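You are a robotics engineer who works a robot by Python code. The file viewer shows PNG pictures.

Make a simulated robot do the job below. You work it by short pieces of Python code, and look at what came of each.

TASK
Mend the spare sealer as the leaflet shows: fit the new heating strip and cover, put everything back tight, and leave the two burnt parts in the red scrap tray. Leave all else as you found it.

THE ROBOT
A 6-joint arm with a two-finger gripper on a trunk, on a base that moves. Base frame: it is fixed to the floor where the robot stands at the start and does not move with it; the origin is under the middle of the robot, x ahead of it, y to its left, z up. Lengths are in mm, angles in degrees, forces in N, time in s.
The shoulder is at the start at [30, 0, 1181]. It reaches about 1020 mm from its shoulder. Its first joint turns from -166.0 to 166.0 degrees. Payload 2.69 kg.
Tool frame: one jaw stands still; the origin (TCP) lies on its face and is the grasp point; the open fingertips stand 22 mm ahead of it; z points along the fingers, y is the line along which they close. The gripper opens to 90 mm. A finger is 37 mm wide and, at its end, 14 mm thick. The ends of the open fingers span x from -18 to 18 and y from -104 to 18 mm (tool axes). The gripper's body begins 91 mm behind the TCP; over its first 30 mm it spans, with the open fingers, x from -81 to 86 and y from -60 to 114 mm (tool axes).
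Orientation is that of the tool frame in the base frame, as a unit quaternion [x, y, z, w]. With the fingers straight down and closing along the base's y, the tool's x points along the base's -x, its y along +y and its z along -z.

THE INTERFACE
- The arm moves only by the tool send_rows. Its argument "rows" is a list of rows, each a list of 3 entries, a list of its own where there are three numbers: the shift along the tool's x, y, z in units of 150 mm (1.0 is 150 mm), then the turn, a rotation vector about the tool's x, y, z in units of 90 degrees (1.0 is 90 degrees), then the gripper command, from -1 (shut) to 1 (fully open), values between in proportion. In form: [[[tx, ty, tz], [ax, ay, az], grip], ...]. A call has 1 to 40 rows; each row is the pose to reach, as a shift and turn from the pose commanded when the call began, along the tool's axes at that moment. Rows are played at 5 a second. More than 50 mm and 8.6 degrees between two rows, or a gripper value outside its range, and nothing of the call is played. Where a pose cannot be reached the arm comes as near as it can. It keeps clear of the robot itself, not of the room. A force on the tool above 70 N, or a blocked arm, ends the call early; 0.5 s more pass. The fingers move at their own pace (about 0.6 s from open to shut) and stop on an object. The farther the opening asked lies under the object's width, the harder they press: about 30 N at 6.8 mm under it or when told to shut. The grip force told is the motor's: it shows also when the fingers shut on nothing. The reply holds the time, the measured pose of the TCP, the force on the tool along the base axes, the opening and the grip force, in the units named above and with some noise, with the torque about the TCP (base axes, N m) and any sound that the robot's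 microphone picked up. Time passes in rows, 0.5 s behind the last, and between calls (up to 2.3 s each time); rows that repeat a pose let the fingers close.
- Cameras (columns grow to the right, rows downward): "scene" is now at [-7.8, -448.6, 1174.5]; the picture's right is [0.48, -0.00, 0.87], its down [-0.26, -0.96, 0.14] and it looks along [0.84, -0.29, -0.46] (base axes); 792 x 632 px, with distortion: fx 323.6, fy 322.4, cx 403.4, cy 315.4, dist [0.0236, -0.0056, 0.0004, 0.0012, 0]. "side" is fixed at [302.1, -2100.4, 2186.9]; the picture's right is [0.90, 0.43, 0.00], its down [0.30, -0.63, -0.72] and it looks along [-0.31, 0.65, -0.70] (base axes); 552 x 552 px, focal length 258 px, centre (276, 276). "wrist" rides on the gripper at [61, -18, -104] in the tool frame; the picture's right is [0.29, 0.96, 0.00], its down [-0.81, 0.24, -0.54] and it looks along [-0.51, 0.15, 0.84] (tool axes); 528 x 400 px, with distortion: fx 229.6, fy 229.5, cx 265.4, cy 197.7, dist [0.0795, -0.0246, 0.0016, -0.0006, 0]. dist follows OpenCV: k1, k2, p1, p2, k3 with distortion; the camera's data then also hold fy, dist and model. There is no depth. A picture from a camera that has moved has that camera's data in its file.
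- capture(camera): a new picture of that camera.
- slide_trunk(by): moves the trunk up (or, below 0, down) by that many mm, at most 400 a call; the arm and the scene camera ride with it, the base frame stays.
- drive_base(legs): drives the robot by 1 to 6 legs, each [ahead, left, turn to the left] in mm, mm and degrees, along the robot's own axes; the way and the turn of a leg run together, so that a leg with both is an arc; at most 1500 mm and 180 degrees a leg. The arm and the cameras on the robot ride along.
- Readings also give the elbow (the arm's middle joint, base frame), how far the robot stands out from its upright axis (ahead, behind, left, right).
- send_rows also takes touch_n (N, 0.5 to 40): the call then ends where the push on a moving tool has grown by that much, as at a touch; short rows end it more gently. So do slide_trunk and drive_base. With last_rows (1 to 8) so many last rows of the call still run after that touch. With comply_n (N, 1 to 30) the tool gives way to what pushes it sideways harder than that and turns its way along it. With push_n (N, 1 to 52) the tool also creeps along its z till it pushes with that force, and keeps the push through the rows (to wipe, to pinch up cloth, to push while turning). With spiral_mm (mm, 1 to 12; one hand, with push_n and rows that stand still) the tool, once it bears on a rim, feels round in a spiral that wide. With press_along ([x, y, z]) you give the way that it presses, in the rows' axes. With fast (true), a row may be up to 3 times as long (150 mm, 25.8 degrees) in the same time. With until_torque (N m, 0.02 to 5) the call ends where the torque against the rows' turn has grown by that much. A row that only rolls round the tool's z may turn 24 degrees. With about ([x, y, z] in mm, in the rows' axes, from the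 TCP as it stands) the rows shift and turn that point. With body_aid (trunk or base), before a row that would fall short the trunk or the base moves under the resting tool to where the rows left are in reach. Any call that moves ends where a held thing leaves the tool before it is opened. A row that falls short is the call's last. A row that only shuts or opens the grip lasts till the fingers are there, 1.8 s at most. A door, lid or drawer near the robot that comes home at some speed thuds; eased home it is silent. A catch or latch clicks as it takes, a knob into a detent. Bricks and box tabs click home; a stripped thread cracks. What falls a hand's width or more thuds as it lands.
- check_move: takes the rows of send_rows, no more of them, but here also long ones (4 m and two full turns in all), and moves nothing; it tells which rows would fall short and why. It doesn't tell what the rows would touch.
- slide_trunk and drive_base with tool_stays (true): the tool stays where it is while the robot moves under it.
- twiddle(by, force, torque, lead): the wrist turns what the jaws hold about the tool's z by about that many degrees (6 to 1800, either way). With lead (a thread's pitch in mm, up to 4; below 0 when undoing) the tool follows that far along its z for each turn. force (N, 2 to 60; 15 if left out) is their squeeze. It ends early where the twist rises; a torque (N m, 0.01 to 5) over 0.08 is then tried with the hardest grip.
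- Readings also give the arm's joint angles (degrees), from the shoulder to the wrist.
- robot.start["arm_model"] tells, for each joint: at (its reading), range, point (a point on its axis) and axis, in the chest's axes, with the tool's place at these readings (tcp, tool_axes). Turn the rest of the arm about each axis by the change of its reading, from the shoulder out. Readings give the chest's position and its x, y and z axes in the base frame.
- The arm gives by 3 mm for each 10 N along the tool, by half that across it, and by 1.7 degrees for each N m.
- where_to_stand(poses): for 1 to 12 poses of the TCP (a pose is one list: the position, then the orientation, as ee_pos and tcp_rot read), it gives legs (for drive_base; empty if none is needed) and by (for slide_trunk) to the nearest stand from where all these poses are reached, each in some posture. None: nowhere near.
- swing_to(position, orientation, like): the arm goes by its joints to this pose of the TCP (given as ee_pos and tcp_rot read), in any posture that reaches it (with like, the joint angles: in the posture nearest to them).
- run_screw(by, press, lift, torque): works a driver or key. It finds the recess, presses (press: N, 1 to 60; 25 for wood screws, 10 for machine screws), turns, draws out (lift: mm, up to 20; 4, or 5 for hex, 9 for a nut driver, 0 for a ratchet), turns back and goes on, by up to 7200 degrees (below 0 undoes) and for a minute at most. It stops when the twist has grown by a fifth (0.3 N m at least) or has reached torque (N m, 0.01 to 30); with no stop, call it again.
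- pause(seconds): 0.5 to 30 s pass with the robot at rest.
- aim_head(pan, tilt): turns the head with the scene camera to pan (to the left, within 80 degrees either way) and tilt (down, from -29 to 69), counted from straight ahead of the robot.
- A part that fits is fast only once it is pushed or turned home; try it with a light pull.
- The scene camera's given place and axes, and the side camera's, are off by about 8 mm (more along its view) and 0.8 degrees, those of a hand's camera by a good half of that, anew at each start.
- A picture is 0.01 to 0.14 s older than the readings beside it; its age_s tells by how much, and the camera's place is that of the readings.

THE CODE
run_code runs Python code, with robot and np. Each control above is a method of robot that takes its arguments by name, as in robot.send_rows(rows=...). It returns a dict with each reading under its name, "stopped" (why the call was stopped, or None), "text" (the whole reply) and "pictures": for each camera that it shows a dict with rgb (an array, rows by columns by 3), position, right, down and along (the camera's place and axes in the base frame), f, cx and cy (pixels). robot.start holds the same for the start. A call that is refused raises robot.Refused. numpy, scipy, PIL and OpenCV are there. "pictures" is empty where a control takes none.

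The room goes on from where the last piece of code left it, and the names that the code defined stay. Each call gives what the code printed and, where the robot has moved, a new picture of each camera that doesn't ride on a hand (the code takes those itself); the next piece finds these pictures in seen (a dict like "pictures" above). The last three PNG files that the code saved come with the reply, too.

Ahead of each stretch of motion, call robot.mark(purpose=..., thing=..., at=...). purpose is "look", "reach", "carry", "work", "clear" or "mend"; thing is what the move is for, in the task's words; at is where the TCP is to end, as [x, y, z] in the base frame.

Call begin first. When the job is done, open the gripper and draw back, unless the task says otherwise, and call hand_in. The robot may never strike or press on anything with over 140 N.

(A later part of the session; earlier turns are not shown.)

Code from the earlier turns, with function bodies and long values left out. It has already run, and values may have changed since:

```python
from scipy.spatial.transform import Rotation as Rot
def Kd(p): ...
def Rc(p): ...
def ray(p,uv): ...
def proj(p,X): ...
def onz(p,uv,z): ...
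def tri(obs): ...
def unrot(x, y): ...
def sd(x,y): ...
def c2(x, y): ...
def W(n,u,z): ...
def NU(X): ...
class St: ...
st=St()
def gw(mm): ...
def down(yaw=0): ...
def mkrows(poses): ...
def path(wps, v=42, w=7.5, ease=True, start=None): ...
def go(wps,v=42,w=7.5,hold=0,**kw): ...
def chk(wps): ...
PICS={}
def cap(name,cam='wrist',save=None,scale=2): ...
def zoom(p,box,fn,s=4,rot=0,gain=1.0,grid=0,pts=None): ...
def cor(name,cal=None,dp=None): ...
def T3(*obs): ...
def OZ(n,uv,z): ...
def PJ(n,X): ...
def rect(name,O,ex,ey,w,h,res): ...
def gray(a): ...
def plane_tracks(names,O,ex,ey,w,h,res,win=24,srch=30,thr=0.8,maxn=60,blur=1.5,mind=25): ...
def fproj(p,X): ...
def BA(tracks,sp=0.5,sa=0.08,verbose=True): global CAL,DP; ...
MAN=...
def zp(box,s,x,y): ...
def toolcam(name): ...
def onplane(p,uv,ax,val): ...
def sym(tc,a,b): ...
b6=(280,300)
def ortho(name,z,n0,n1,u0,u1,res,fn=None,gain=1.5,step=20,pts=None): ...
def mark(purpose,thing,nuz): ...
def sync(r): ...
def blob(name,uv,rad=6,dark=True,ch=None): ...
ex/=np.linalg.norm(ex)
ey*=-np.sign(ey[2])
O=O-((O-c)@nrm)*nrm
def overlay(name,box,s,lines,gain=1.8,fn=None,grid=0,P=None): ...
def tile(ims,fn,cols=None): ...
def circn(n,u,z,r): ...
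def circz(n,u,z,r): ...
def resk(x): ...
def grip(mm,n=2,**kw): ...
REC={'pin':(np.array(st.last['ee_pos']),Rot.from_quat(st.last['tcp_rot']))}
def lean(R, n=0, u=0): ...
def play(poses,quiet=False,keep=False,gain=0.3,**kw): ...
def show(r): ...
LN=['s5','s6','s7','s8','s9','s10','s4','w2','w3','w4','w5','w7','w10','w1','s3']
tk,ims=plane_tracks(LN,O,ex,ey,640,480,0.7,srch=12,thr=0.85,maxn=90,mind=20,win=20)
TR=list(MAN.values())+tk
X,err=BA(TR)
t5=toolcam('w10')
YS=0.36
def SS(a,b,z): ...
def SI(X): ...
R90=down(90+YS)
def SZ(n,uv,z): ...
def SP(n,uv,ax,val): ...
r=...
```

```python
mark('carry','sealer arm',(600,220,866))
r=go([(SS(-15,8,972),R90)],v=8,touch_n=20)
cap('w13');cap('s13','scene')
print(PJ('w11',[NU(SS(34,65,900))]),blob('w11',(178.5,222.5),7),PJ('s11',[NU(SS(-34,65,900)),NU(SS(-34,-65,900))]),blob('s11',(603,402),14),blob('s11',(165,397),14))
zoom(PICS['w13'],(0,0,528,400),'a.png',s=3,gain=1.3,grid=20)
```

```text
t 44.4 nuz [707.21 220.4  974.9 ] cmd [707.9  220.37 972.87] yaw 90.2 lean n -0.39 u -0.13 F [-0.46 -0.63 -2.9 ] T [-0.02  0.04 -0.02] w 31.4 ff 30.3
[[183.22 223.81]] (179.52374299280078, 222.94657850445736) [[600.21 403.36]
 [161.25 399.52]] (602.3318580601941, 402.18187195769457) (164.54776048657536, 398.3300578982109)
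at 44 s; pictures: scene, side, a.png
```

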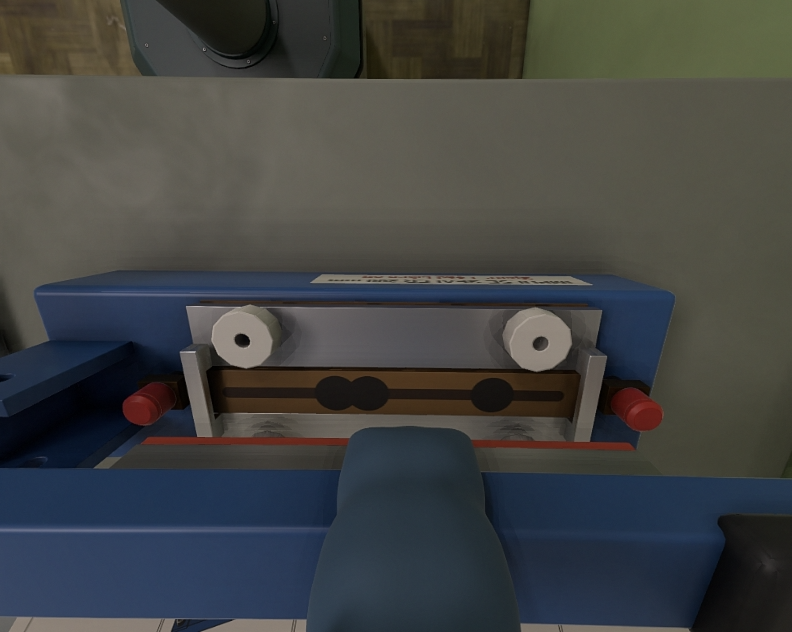

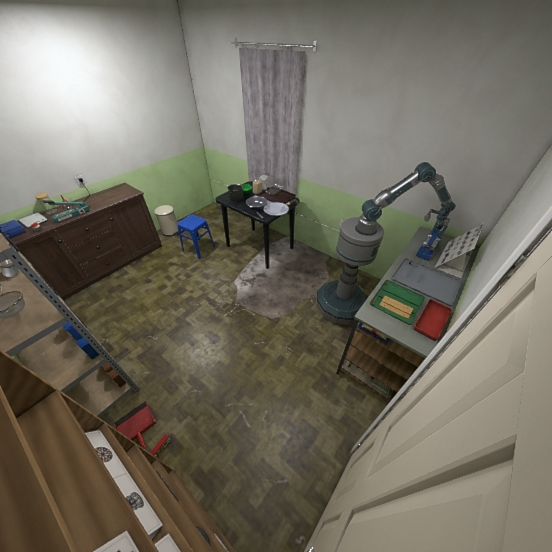

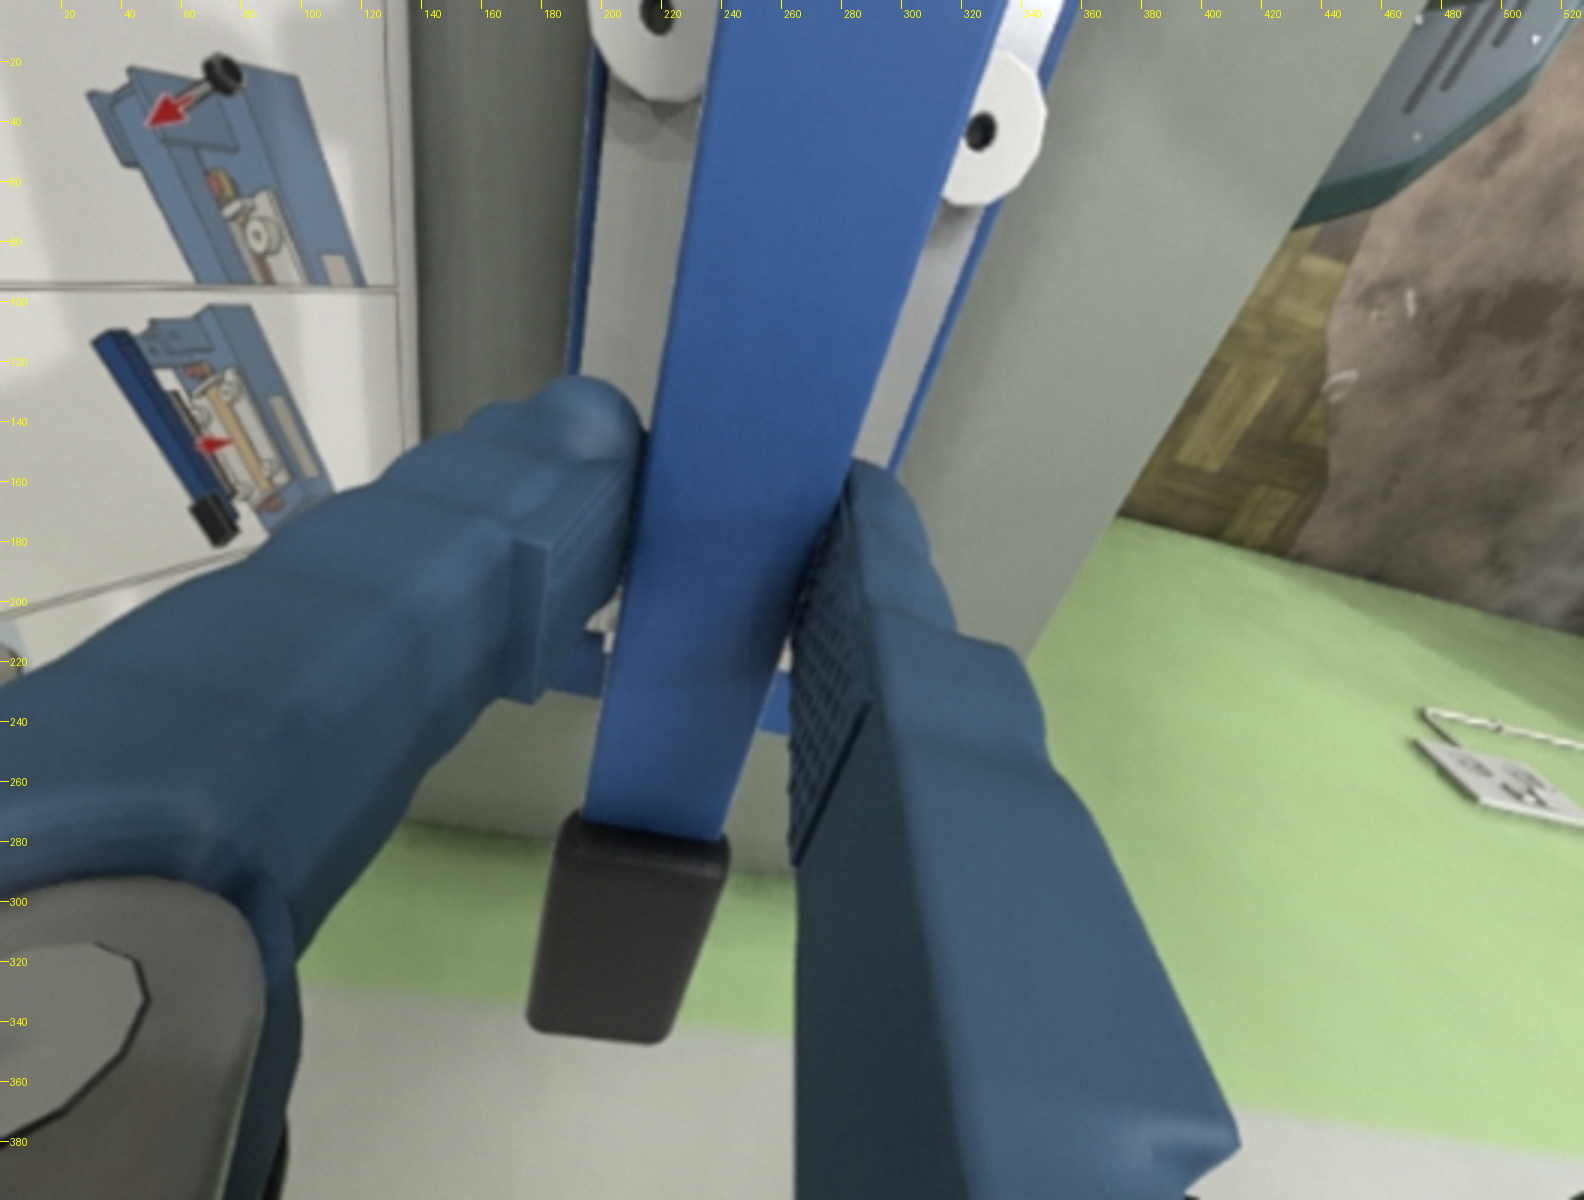

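```python
r=go([(SS(-60,8,968),R90),(SS(-112,8,925),R90),(SS(-118,8,878),R90)],v=32)
cap('w14');cap('s14','scene')
r=go([(SS(-118,8,858),R90)],v=2.5,touch_n=4)
r=robot.pause(seconds=0.5); st.last=r; show(r)
cap('w15');cap('s15','scene')
zoom(PICS['w15'],(0,0,528,400),'a.png',s=2,gain=1.3,grid=20)
```

```text
t 46.1 nuz [604.79 219.6  878.4 ] cmd [605.08 219.68 878.12] yaw 90.2 lean n -0.09 u 0.07 F [-1.2   1.04 -2.8 ] T [-0.    0.02 -0.01] w 31.4 ff 29.7
t 48.6 nuz [605.39 220.48 862.7 ] cmd [605.17 219.7  862.7 ] yaw 90.2 lean n -0.09 u 0.07 F [ 0.48  0.12 -3.1 ] T [-0.04  0.03  0.  ] w 31.4 ff 29.9
   >> stopped in row 10: the force on the tool changed by as much as was asked; the commanded pose now lies on the row's line, as far along as the tool got
t 49.1 nuz [605.29 220.46 862.6 ] cmd [605.17 219.7  862.7 ] yaw 90.2 lean n -0.09 u 0.07 F [-0.07  0.29 -2.6 ] T [ 0.   -0.01 -0.02] w 31.4 ff 30.3
   >> mean force: [-0.42, -0.4, -1.95]
at 49 s; pictures: scene, side, a.png
```

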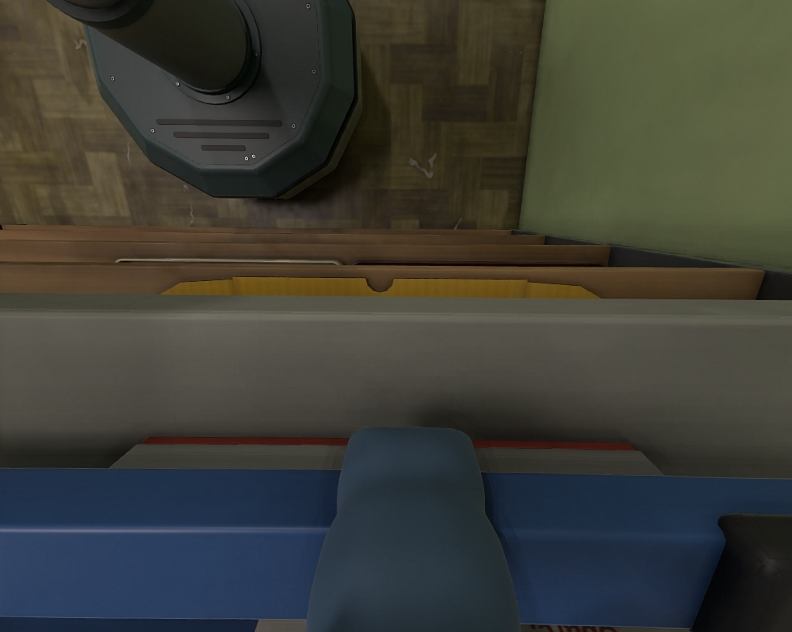

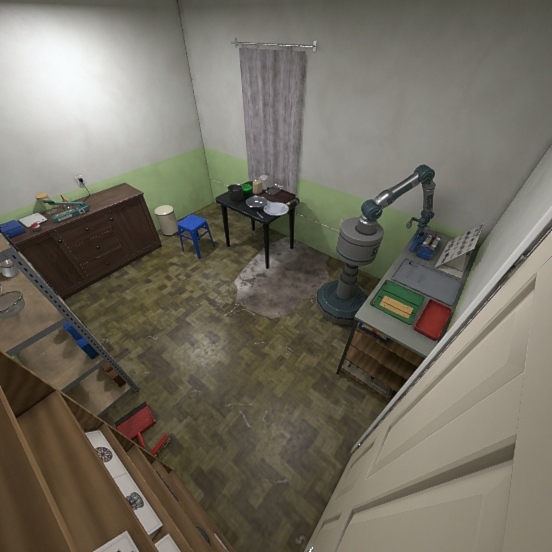

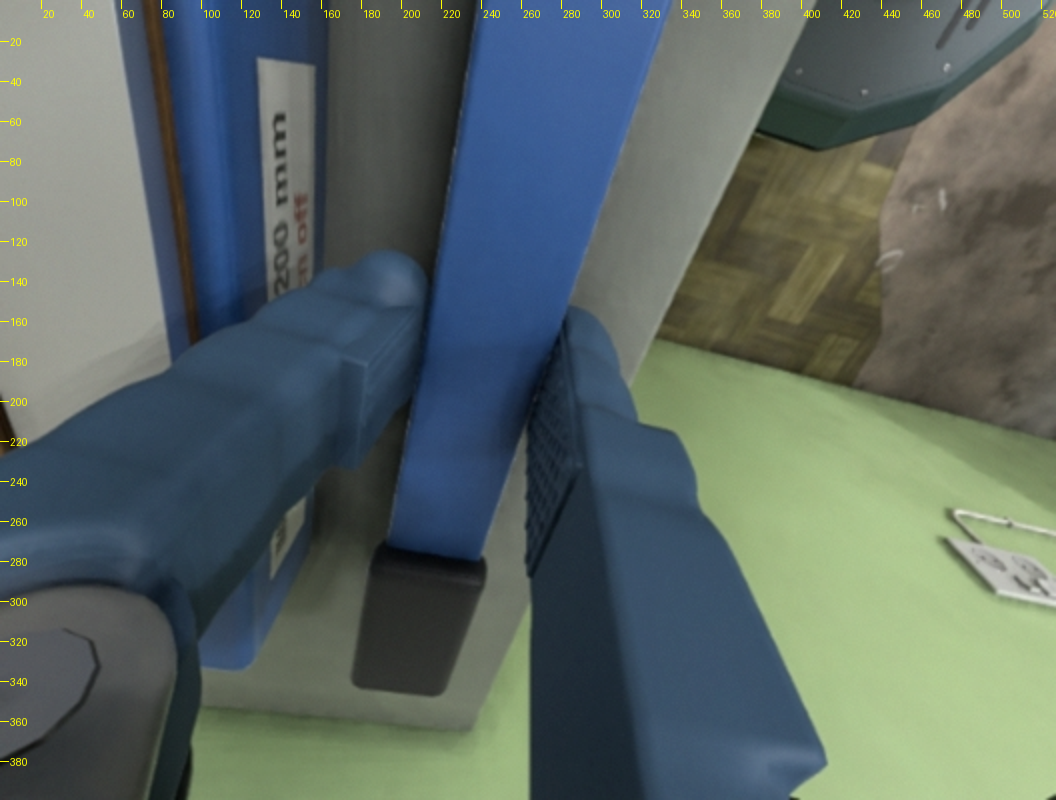

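```python
p0=SI(st.p)
mark('clear','sealer arm',(603,220,930))
ps=[(SS(p0[0],p0[1],p0[2]-0.7),R90,gw(20)),(SS(p0[0],p0[1],p0[2]-0.7),R90,gw(33)),(SS(p0[0],p0[1],p0[2]-0.7),R90,gw(38)),(SS(p0[0]-2,p0[1],p0[2]),R90,gw(39))]
ps+=path([(SS(p0[0]-2.5,p0[1],p0[2]+30),R90),(SS(p0[0]-2,p0[1]-2,935),R90,gw(39))],v=28,start=ps[-1])
REC['arm_bench']=(np.array(st.last['ee_pos']),Rot.from_quat(st.last['tcp_rot']))
r=play(ps)
cap('w16');cap('s16','scene')
mark('reach','white nut, front right',NU(SS(-48,-65,910)))
r=go([(SS(-80,-30,962),R90),(SS(-50,-65,965),R90,gw(38))],v=35)
cap('w17');cap('s17','scene')
zoom(PICS['w17'],(0,0,528,400),'a.png',s=3,gain=1.3,grid=20)
zoom(PICS['s17'],(200,250,792,500),'b.png',s=3,gain=1.7,grid=20)
```

```text
t 51.4 nuz [603.47 217.1  936.  ] cmd [603.27 217.51 935.3 ] yaw 90.4 lean n 0.18 u -0.14 F [-0.73  0.02  0.1 ] T [-0.04 -0.01  0.02] w 38.4 ff 0.0
t 52.9 nuz [675.07 147.31 965.4 ] cmd [674.08 147.19 965.12] yaw 90.4 lean n 0.09 u -0.07 F [0.05 0.22 0.5 ] T [0.   0.   0.02] w 38.4 ff 0.1
at 53 s; pictures: scene, side, a.png, b.png
```

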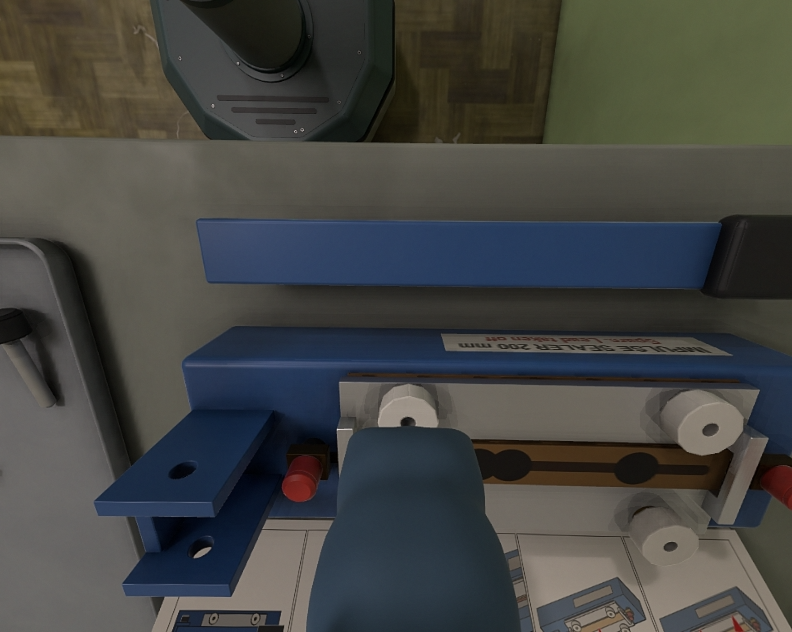

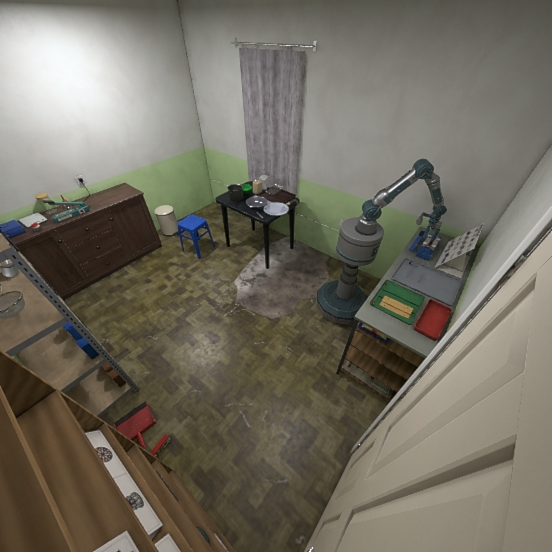

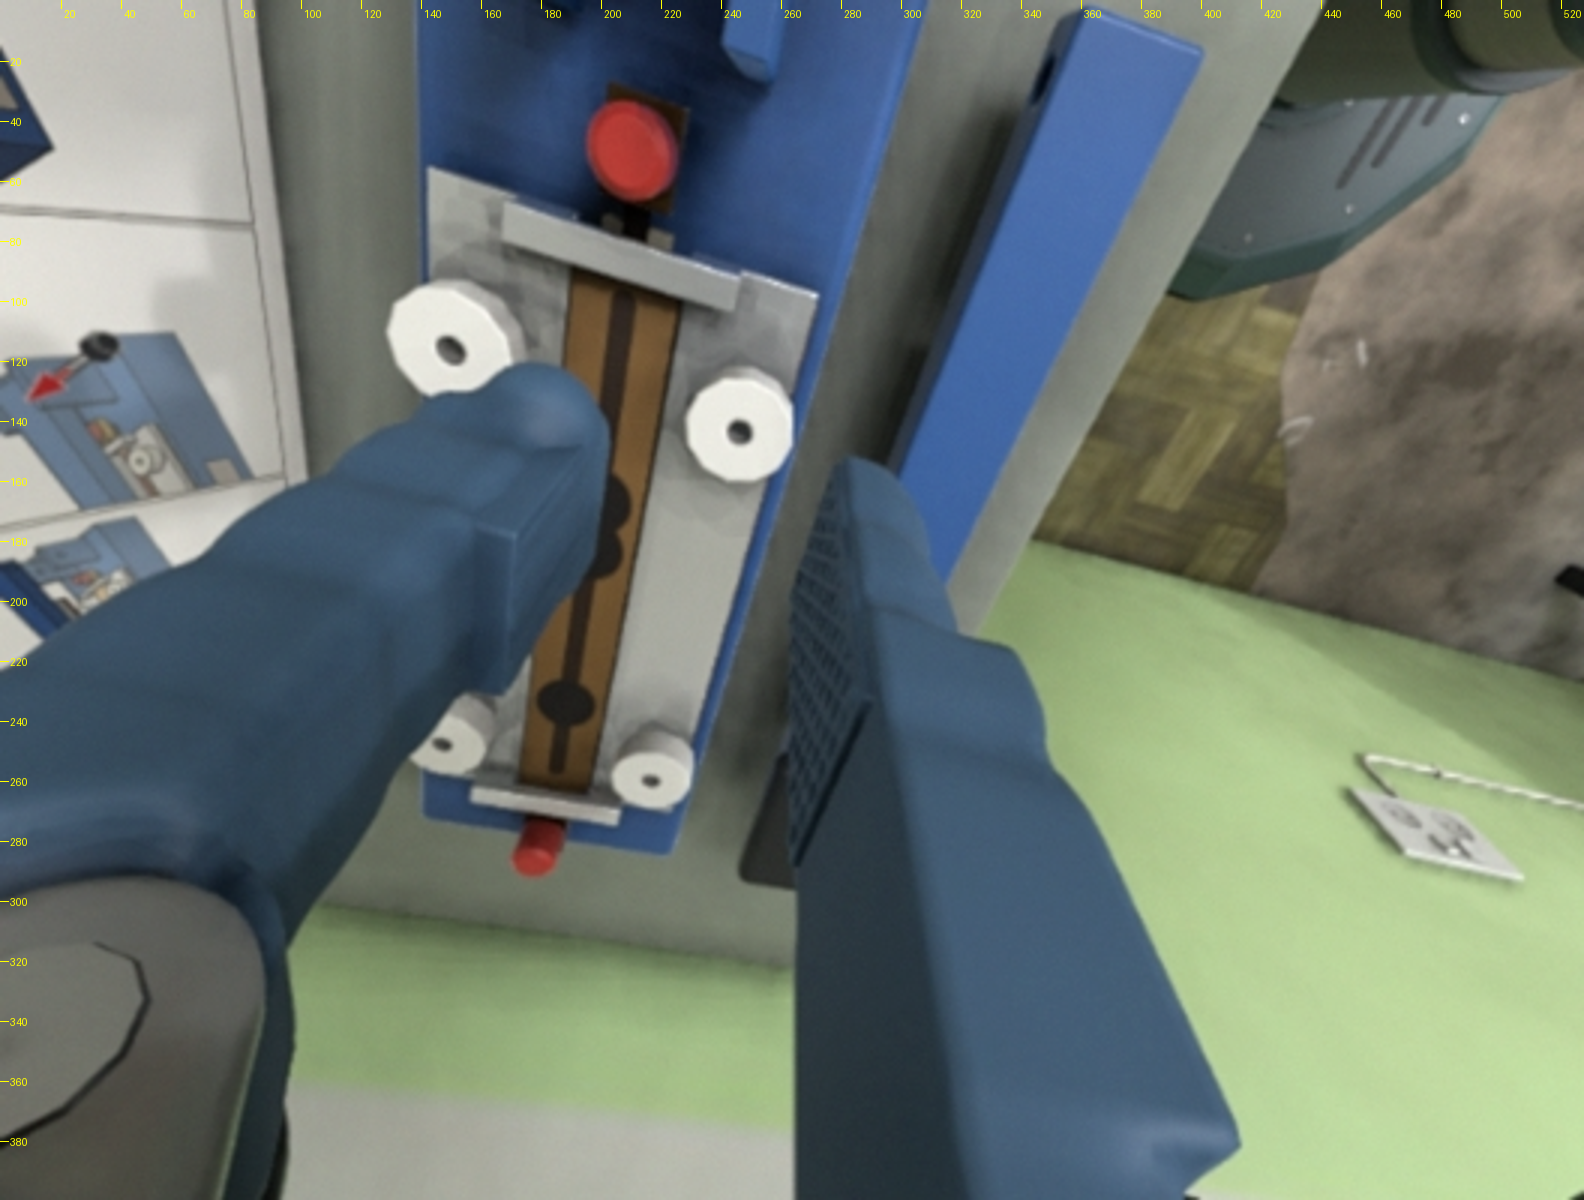

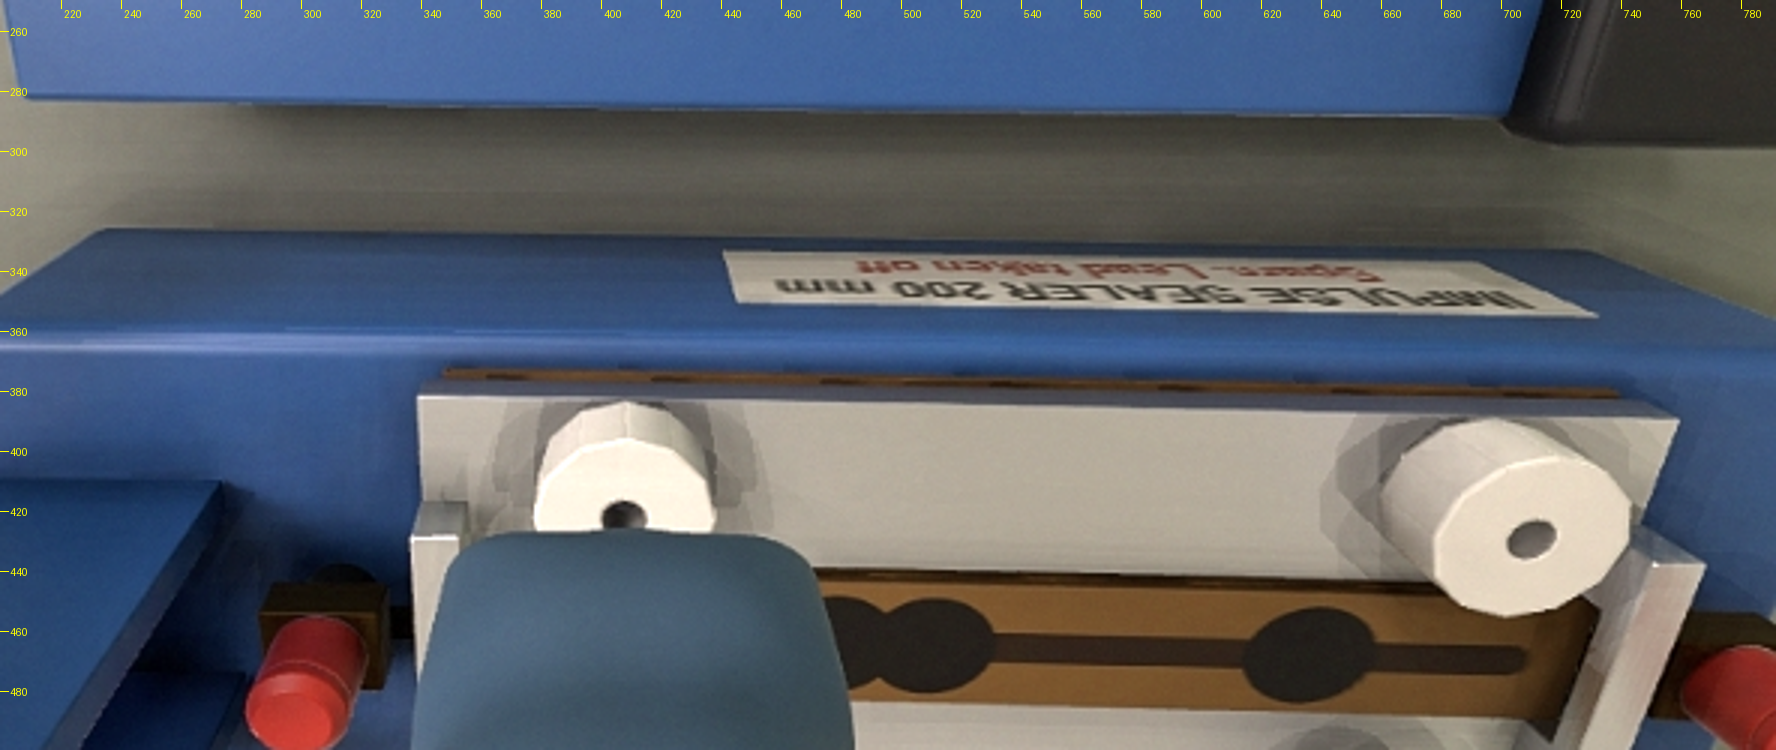

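```python
for k,n,uv,rad in [('FR','w17',(246.3,143.3),7),('BR','w17',(150,116.3),7),('FL','w17',(216.3,259.7),5),('BL','w17',(147,248),5),('FL','s17',(709.7,428.7),11),('BL','s17',(670,546),9),
   ('BL','w11',(179,222.5),7),('FR','s11',(165,398),14),('FL','s11',(602.5,402),14),('FR','s13',(241,340),10),('FL','s13',(540,343),10),('FR','w13',(326.5,43),9)]:
    b=blob(n,uv,rad); print(k,n,uv,np.round(b,2),PJ(n,NU(X[list(MAN).index(k)]))); MAN[k][n]=b
bb=(200,250);b0=(0,0)
MAN['frameFR']={'s17':zp(bb,3,417,396),'w17':zp(b0,3,818,294),'s6':zp(b6,6,180,581),'s13':(186.5,306)}
MAN['frameFL']['s17']=zp(bb,3,1679,420)
MAN['frameBR']={'w17':zp(b0,3,428,166),'s6':zp(b6,6,934,522)}
MAN['brRF_out']={'s17':zp(bb,3,411,536),'s6':zp(b6,6,371,588),'s13':(180,350.5)}
MAN['brRF_in']={'s6':zp(b6,6,371,517),'w17':zp(b0,3,731,309)}
MAN['brLF_out']={'s17':zp(bb,3,1705,565),'w17':zp(b0,3,617,824)}
MAN['redR']={'s17':zp(bb,3,298,712),'w17':zp(b0,3,632,151),'s13':(140,410)}
MAN['redL']={'w17':zp(b0,3,534,858),'s13':(648,415)}
LN+=['w13','w17','s17']
tk,ims=plane_tracks(LN,O,ex,ey,640,480,0.7,srch=8,thr=0.85,maxn=90,mind=20,win=20)
TR=list(MAN.values())+tk
X,err=BA(TR)
for k,x,e in list(zip(MAN,X,err)):
    if not k.startswith(('cv','rd','st')): print(k,NU(x),SI(x),round(e,2))
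t5=toolcam('w17');print(t5['position'], sym(t5,(289.5,232),(264,287)),sym(t5,(278,154),(263,199)))
print(np.sort(err)[-8:])
```

```text
FR w17 (246.3, 143.3) [246.26 143.57] [[248.83 145.25]]
BR w17 (150, 116.3) [149.97 116.31] [[153.63 118.25]]
FL w17 (216.3, 259.7) [216.58 259.87] [[218.74 260.33]]
BL w17 (147, 248) [146.85 247.61] [[149.78 248.1 ]]
FL s17 (709.7, 428.7) [709.93 429.25] [[707.46 430.04]]
BL s17 (670, 546) [670.04 546.17] [[668.05 546.59]]
BL w11 (179, 222.5) [179.52 222.95] [[183.3  223.89]]
FR s11 (165, 398) [164.55 398.33] [[161.45 399.89]]
FL s11 (602.5, 402) [602.33 402.18] [[599.99 403.62]]
FR s13 (241, 340) [241.74 340.02] [[240.03 341.14]]
FL s13 (540, 343) [539.82 343.07] [[538.13 343.98]]
FR w13 (326.5, 43) [323.28  42.37] [[328.52  45.99]]
s10 14 med 0.08 max 0.19 [ 0.37 -0.23  0.11 -0.03 -0.02  0.02]
s11 2 med 0.04 max 0.05 [ 0.3  -0.3   0.23 -0.02 -0.02 -0.01]
s13 6 med 0.26 max 0.39 [ 0.36 -0.24  0.04 -0.02  0.01 -0.  ]
s17 7 med 0.16 max 0.38 [ 0.13 -0.3   0.09 -0.02 -0.02 -0.05]
s3 90 med 0.07 max 0.39 [ 0.2  -0.01 -0.24  0.02  0.03 -0.05]
s4 88 med 0.06 max 0.35 [-0.41 -0.09 -0.48 -0.01  0.06 -0.  ]
s5 91 med 0.04 max 0.43 [-0.16  0.26 -0.35  0.02  0.04  0.03]
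s6 59 med 0.07 max 0.47 [ 0.49  0.15  0.04 -0.01 -0.07  0.02]
s7 28 med 0.07 max 0.26 [ 0.52  0.21  0.1   0.   -0.02  0.02]
s8 15 med 0.11 max 0.43 [ 0.37  0.2   0.21  0.02 -0.07  0.02]
s9 8 med 0.16 max 0.27 [ 0.67  0.29  0.29  0.01 -0.05  0.04]
w1 33 med 0.10 max 0.43 [-0.11 -0.2   0.23 -0.03 -0.   -0.01]
w10 4 med 0.09 max 0.36 [ 0.51  0.22  0.1   0.03 -0.04  0.  ]
w11 1 med 0.42 max 0.42 [-0.73  0.16 -0.19  0.    0.05  0.04]
w13 5 med 0.39 max 2.62 [-0.65  0.68  0.22  0.05  0.05 -0.  ]
w17 11 med 0.24 max 0.86 [-0.51  0.38 -0.29  0.02  0.09  0.04]
w2 30 med 0.12 max 0.66 [ 0.34  0.13  0.14 -0.01 -0.05  0.04]
w3 27 med 0.12 max 1.82 [-0.47  0.24  0.01 -0.02  0.04  0.01]
w4 13 med 0.07 max 0.24 [-0.32 -0.58  0.22 -0.   -0.01 -0.08]
w5 21 med 0.08 max 0.68 [-0.66 -0.61 -0.49  0.02  0.09 -0.03]
w7 8 med 0.18 max 1.16 [-0.25 -0.36  0.01 -0.09  0.03 -0.03]
CAL {'scene': array([-1.62,  8.37,  8.06,  0.23, -0.31, -0.69]), 'wrist': array([-0.44, -1.85,  1.85, -0.3 , -0.22,  0.7 ])} 
sd [0.3  0.27 0.57 0.04 0.06 0.06 0.31 0.42 0.58 0.07 0.05 0.07]
FR [690.22 147.6  898.58] [-33.43 -64.64 898.58] 2.62
FL [689.36 277.6  898.59] [-33.48  65.36 898.59] 0.53
BR [758.15 148.08 898.73] [ 34.49 -64.59 898.73] 0.13
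BL [757.43 278.18 898.56] [ 34.59  65.51 898.56] 0.42
cheekBR [748.4   37.91 930.86] [  24.05 -174.69  930.86] 0.66
frameFL [678.41 310.84 882.54] [-44.22  98.67 882.54] 0.19
fc2 [700.98  38.07 931.64] [ -23.37 -174.24  931.64] 0.68
fc4 [707.64  37.64 931.03] [ -16.71 -174.71  931.03] 0.42
bc2 [741.35  38.26 931.9 ] [  17.  -174.3  931.9] 0.02
fcb [704.89  36.79 869.07] [ -19.46 -175.54  869.07] 0.01
armE [740.18  46.12 925.18] [  15.89 -166.44  925.18] 0.34
knobF [688.52  57.46 909.05] [ -35.7  -154.77  909.05] 1.82
frameFR [679.78 114.48 881.57] [-44.09 -97.69 881.57] 0.47
frameBR [769.6  115.23 882.46] [ 45.74 -97.51 882.46] 0.33
brRF_out [698.57 114.68 891.76] [-25.29 -97.61 891.76] 0.2
brRF_in [698.99 122.07 890.23] [-24.83 -90.23 890.23] 0.43
brLF_out [697.31 310.78 892.62] [-25.32  98.49 892.62] 0.05
redR [724.26  97.83 900.86] [   0.29 -114.62  900.86] 0.39
redL [724.35 331.85 897.8 ] [  1.85 119.39 897.8 ] 0.86
[  61.16  -18.9  -100.45] (array([ 14.78,   3.1 , -43.15]), array([-14.78,   2.83, -43.05])) (array([15.66,  2.33, 20.92]), array([-15.66,   2.46,  20.9 ]))
[0.57 0.66 0.68 0.86 1.16 1.82 2.16 2.62]
at 53 s; pictures: none, as the robot has not moved
```

```python
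MAN['FR'].pop('w13',None)
MAN['burn']={'s17':zp(bb,3,1310,654),'w17':zp(b0,3,566,703),'s13':(492,395)}
TR=list(MAN.values())+tk
X,err=BA(TR,verbose=False)
for k,x,e in list(zip(MAN,X,err)):
    if k in('FR','FL','BR','BL','burn','frameFR','brRF_out','brLF_out','redR'): print(k,NU(x),SI(x),round(e,2))
def SL(L): return [NU(SS(*q)) for q in L]
def box(a0,a1,b0_,b1_,z0,z1):
    top=[(a0,b0_,z1),(a1,b0_,z1),(a1,b1_,z1),(a0,b1_,z1),(a0,b0_,z1)]
    return [SL(top),SL([(a,b,z0) for a,b,_ in top])]+[SL([(a,b,z0),(a,b,z1)]) for a,b,_ in top[:4]]
def cyl(a,b,z0,z1,r): return [SL(circz(a,b,z0,r)),SL(circz(a,b,z1,r))]
c=np.mean([NU(X[i]) for i in range(4)],0); print(c)
S0n,S0u=c[0],c[1]
def SS(a,b,z):
    c,s=np.cos(np.radians(YS)),np.sin(np.radians(YS)); return W(S0n+a*c-b*s,S0u+a*s+b*c,z)
def SI(X):
    n,u,z=NU(X);c,s=np.cos(np.radians(YS)),np.sin(np.radians(YS)); n-=S0n;u-=S0u; return np.array([n*c+u*s,-n*s+u*c,z])
zt=c[2]
L=box(-25.5,25.5,90,98,zt-16,zt-6.5)+box(-25.5,25.5,-98,-90,zt-16,zt-6.5)+box(-45,-13.5,-98,98,zt-20,zt-16)+cyl(-34,65,zt-16,zt,13)+cyl(-34,-65,zt-16,zt,13)+cyl(0,-115,zt-12,zt+2,7)+cyl(0,115,zt-12,zt+2,7)+box(-9,9,-125,-105,zt-20,zt-12)
tile([overlay('s17',(220,360,480,520),6,L),overlay('s17',(560,360,792,520),6,L)],'a.png',cols=1)
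tile([overlay('s13',(100,290,300,440),6,L),overlay('s13',(480,290,680,440),6,L)],'b.png',cols=1)
```

```text
CAL {'scene': array([-1.61,  8.35,  7.93,  0.23, -0.31, -0.69]), 'wrist': array([-0.51, -1.92,  1.8 , -0.31, -0.21,  0.69])} 
sd [0.3  0.27 0.57 0.04 0.06 0.06 0.31 0.43 0.58 0.07 0.05 0.07]
FR [690.15 147.63 898.7 ] [-33.5  -64.61 898.7 ] 0.87
FL [689.32 277.63 898.69] [-33.52  65.39 898.69] 0.52
BR [758.1  148.08 898.82] [ 34.44 -64.59 898.82] 0.12
BL [757.38 278.15 898.72] [ 34.54  65.49 898.72] 0.45
frameFR [679.73 114.48 881.65] [-44.14 -97.69 881.65] 0.48
brRF_out [698.53 114.68 891.84] [-25.33 -97.61 891.84] 0.22
brLF_out [697.22 310.63 892.87] [-25.41  98.34 892.87] 0.06
redR [724.23  97.83 900.94] [   0.26 -114.63  900.94] 0.38
burn [723.7  263.83 884.39] [  0.77  51.37 884.39] 0.3
[723.74 212.87 898.73]
at 53 s; pictures: a.png, t.png, b.png
```

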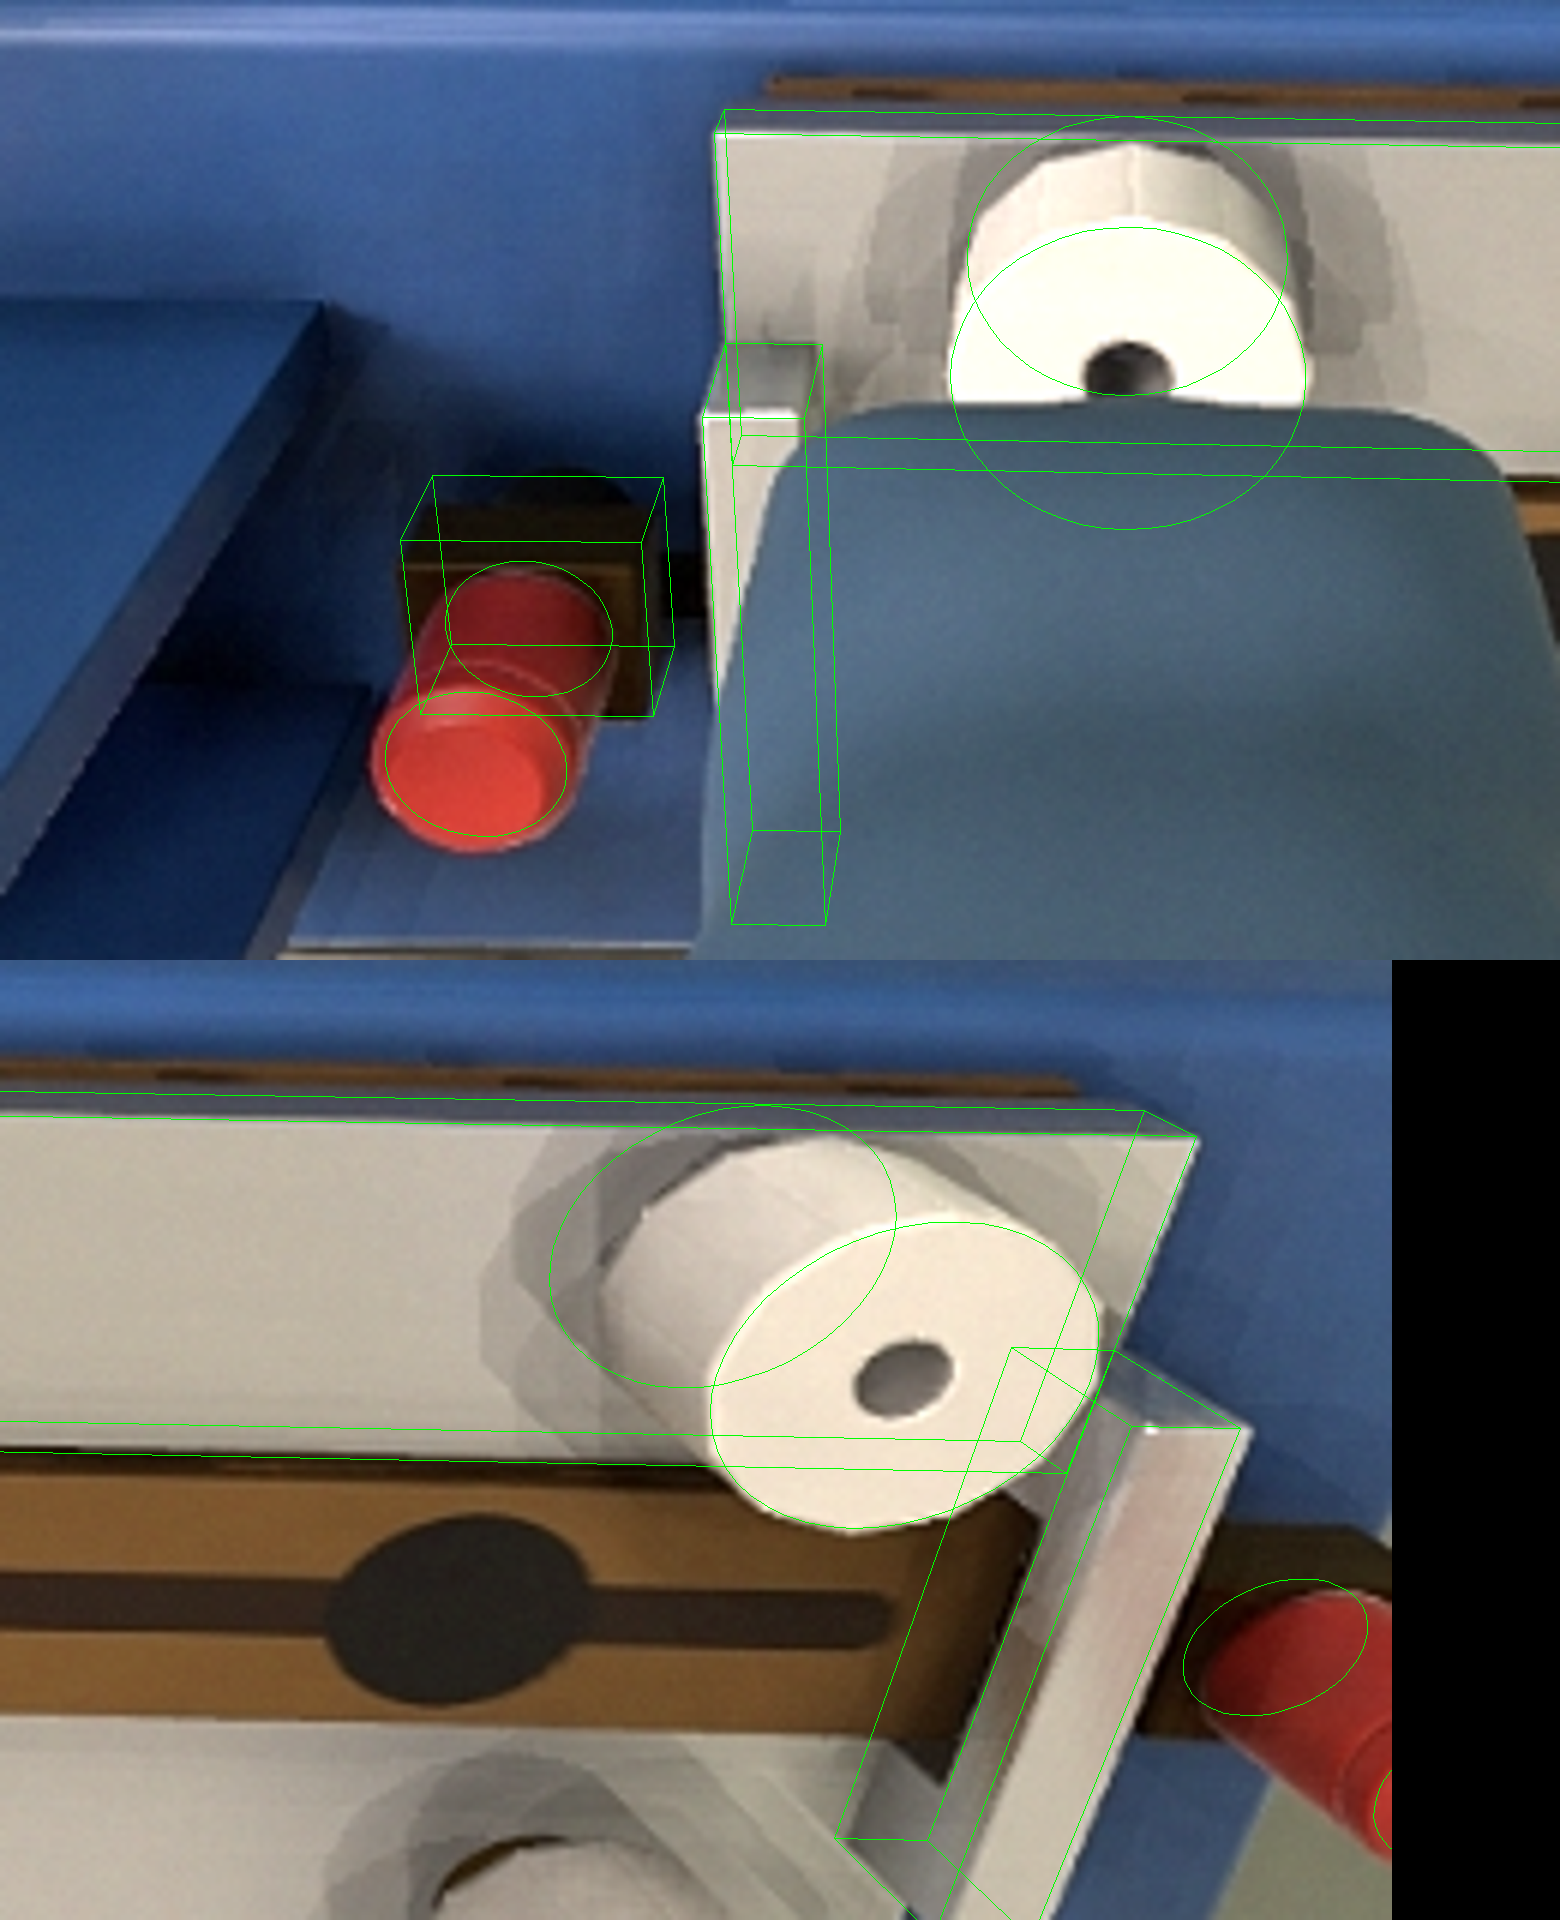

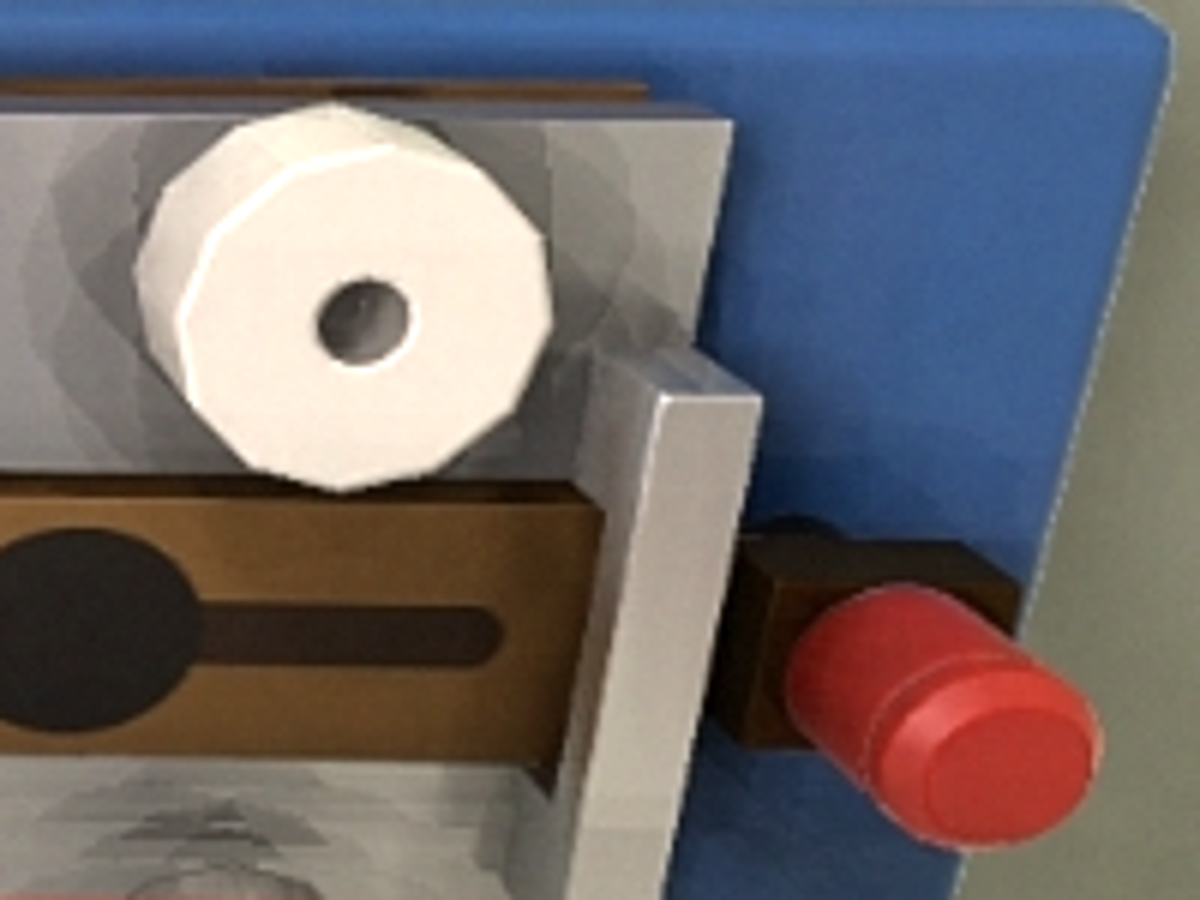

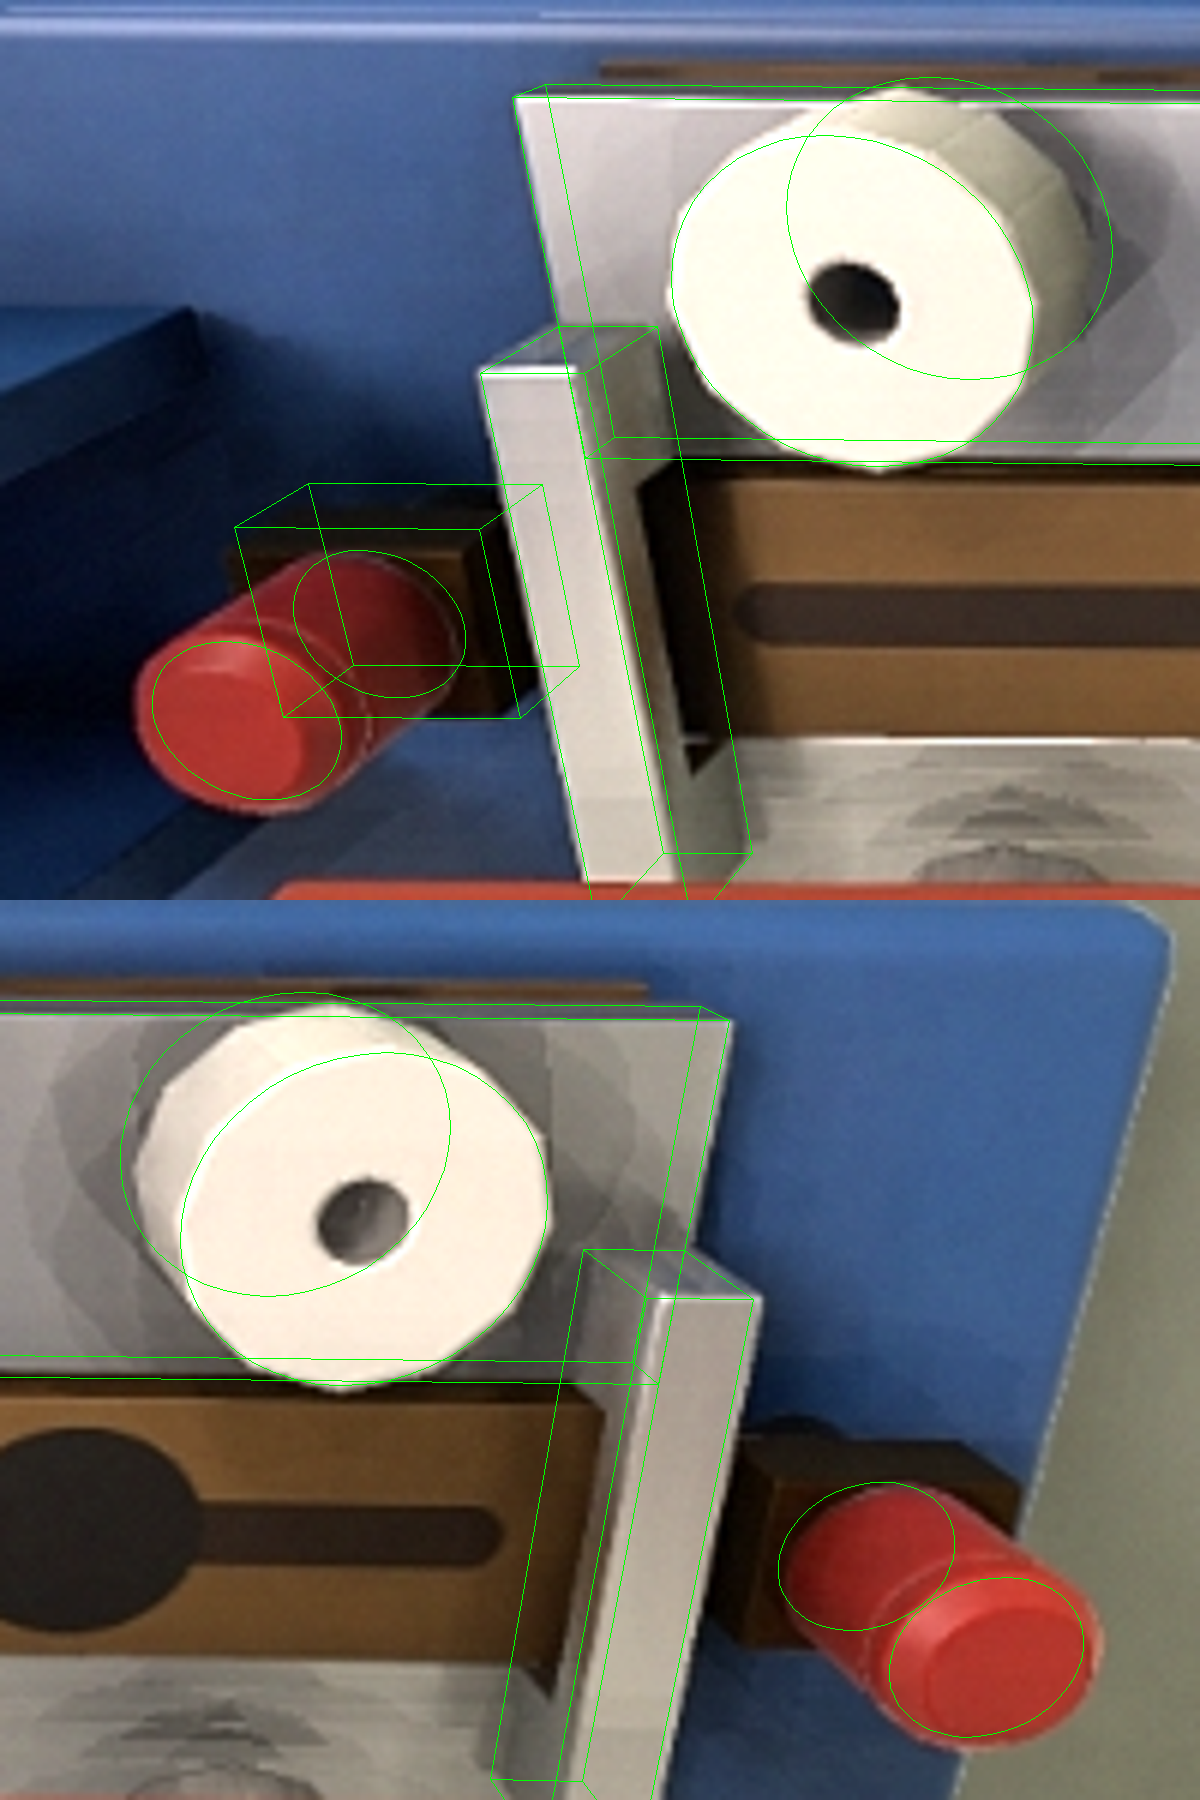

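```python
def YR(y): return down(y+YS)
def at(c,R,w,z,off=0,x=0):
    # TCP so that a round thing of width w with centre c (base frame) sits between the jaws; off = gap at the fixed jaw
    p=np.array(c,float)+R.apply([-x,w/2-0.8+off,0]); p[2]=z; return p
NUT={'FR':(-34,-65),'FL':(-34,65),'BR':(34,-65),'BL':(34,65)}
c=SS(*NUT['FR'],0)
r=go([(at(c,R90,26,935,3),R90,gw(36)),(at(c,R90,26,918,3),R90),(at(c,R90,26,915,0.3),R90)],v=14)
print(SI(r['ee_pos']))
cap('w18');cap('s18','scene')
tile([overlay('w18',(170,110,330,260),7,cyl(-34,-65,zt-12,zt,13)+box(-25.5,25.5,-98,-91,zt-16,zt-6.5),gain=1.2)],'a.png')
```

```text
t 55.0 nuz [676.82 147.76 914.2 ] cmd [677.4  147.63 914.76] yaw 90.6 lean n -0.16 u -0.02 F [-2.44  2.68  0.8 ] T [0.03 0.05 0.  ] w 36.3 ff 0.2
[-47.33 -64.82 914.2 ]
at 55 s; pictures: scene, side, t.png, a.png
```

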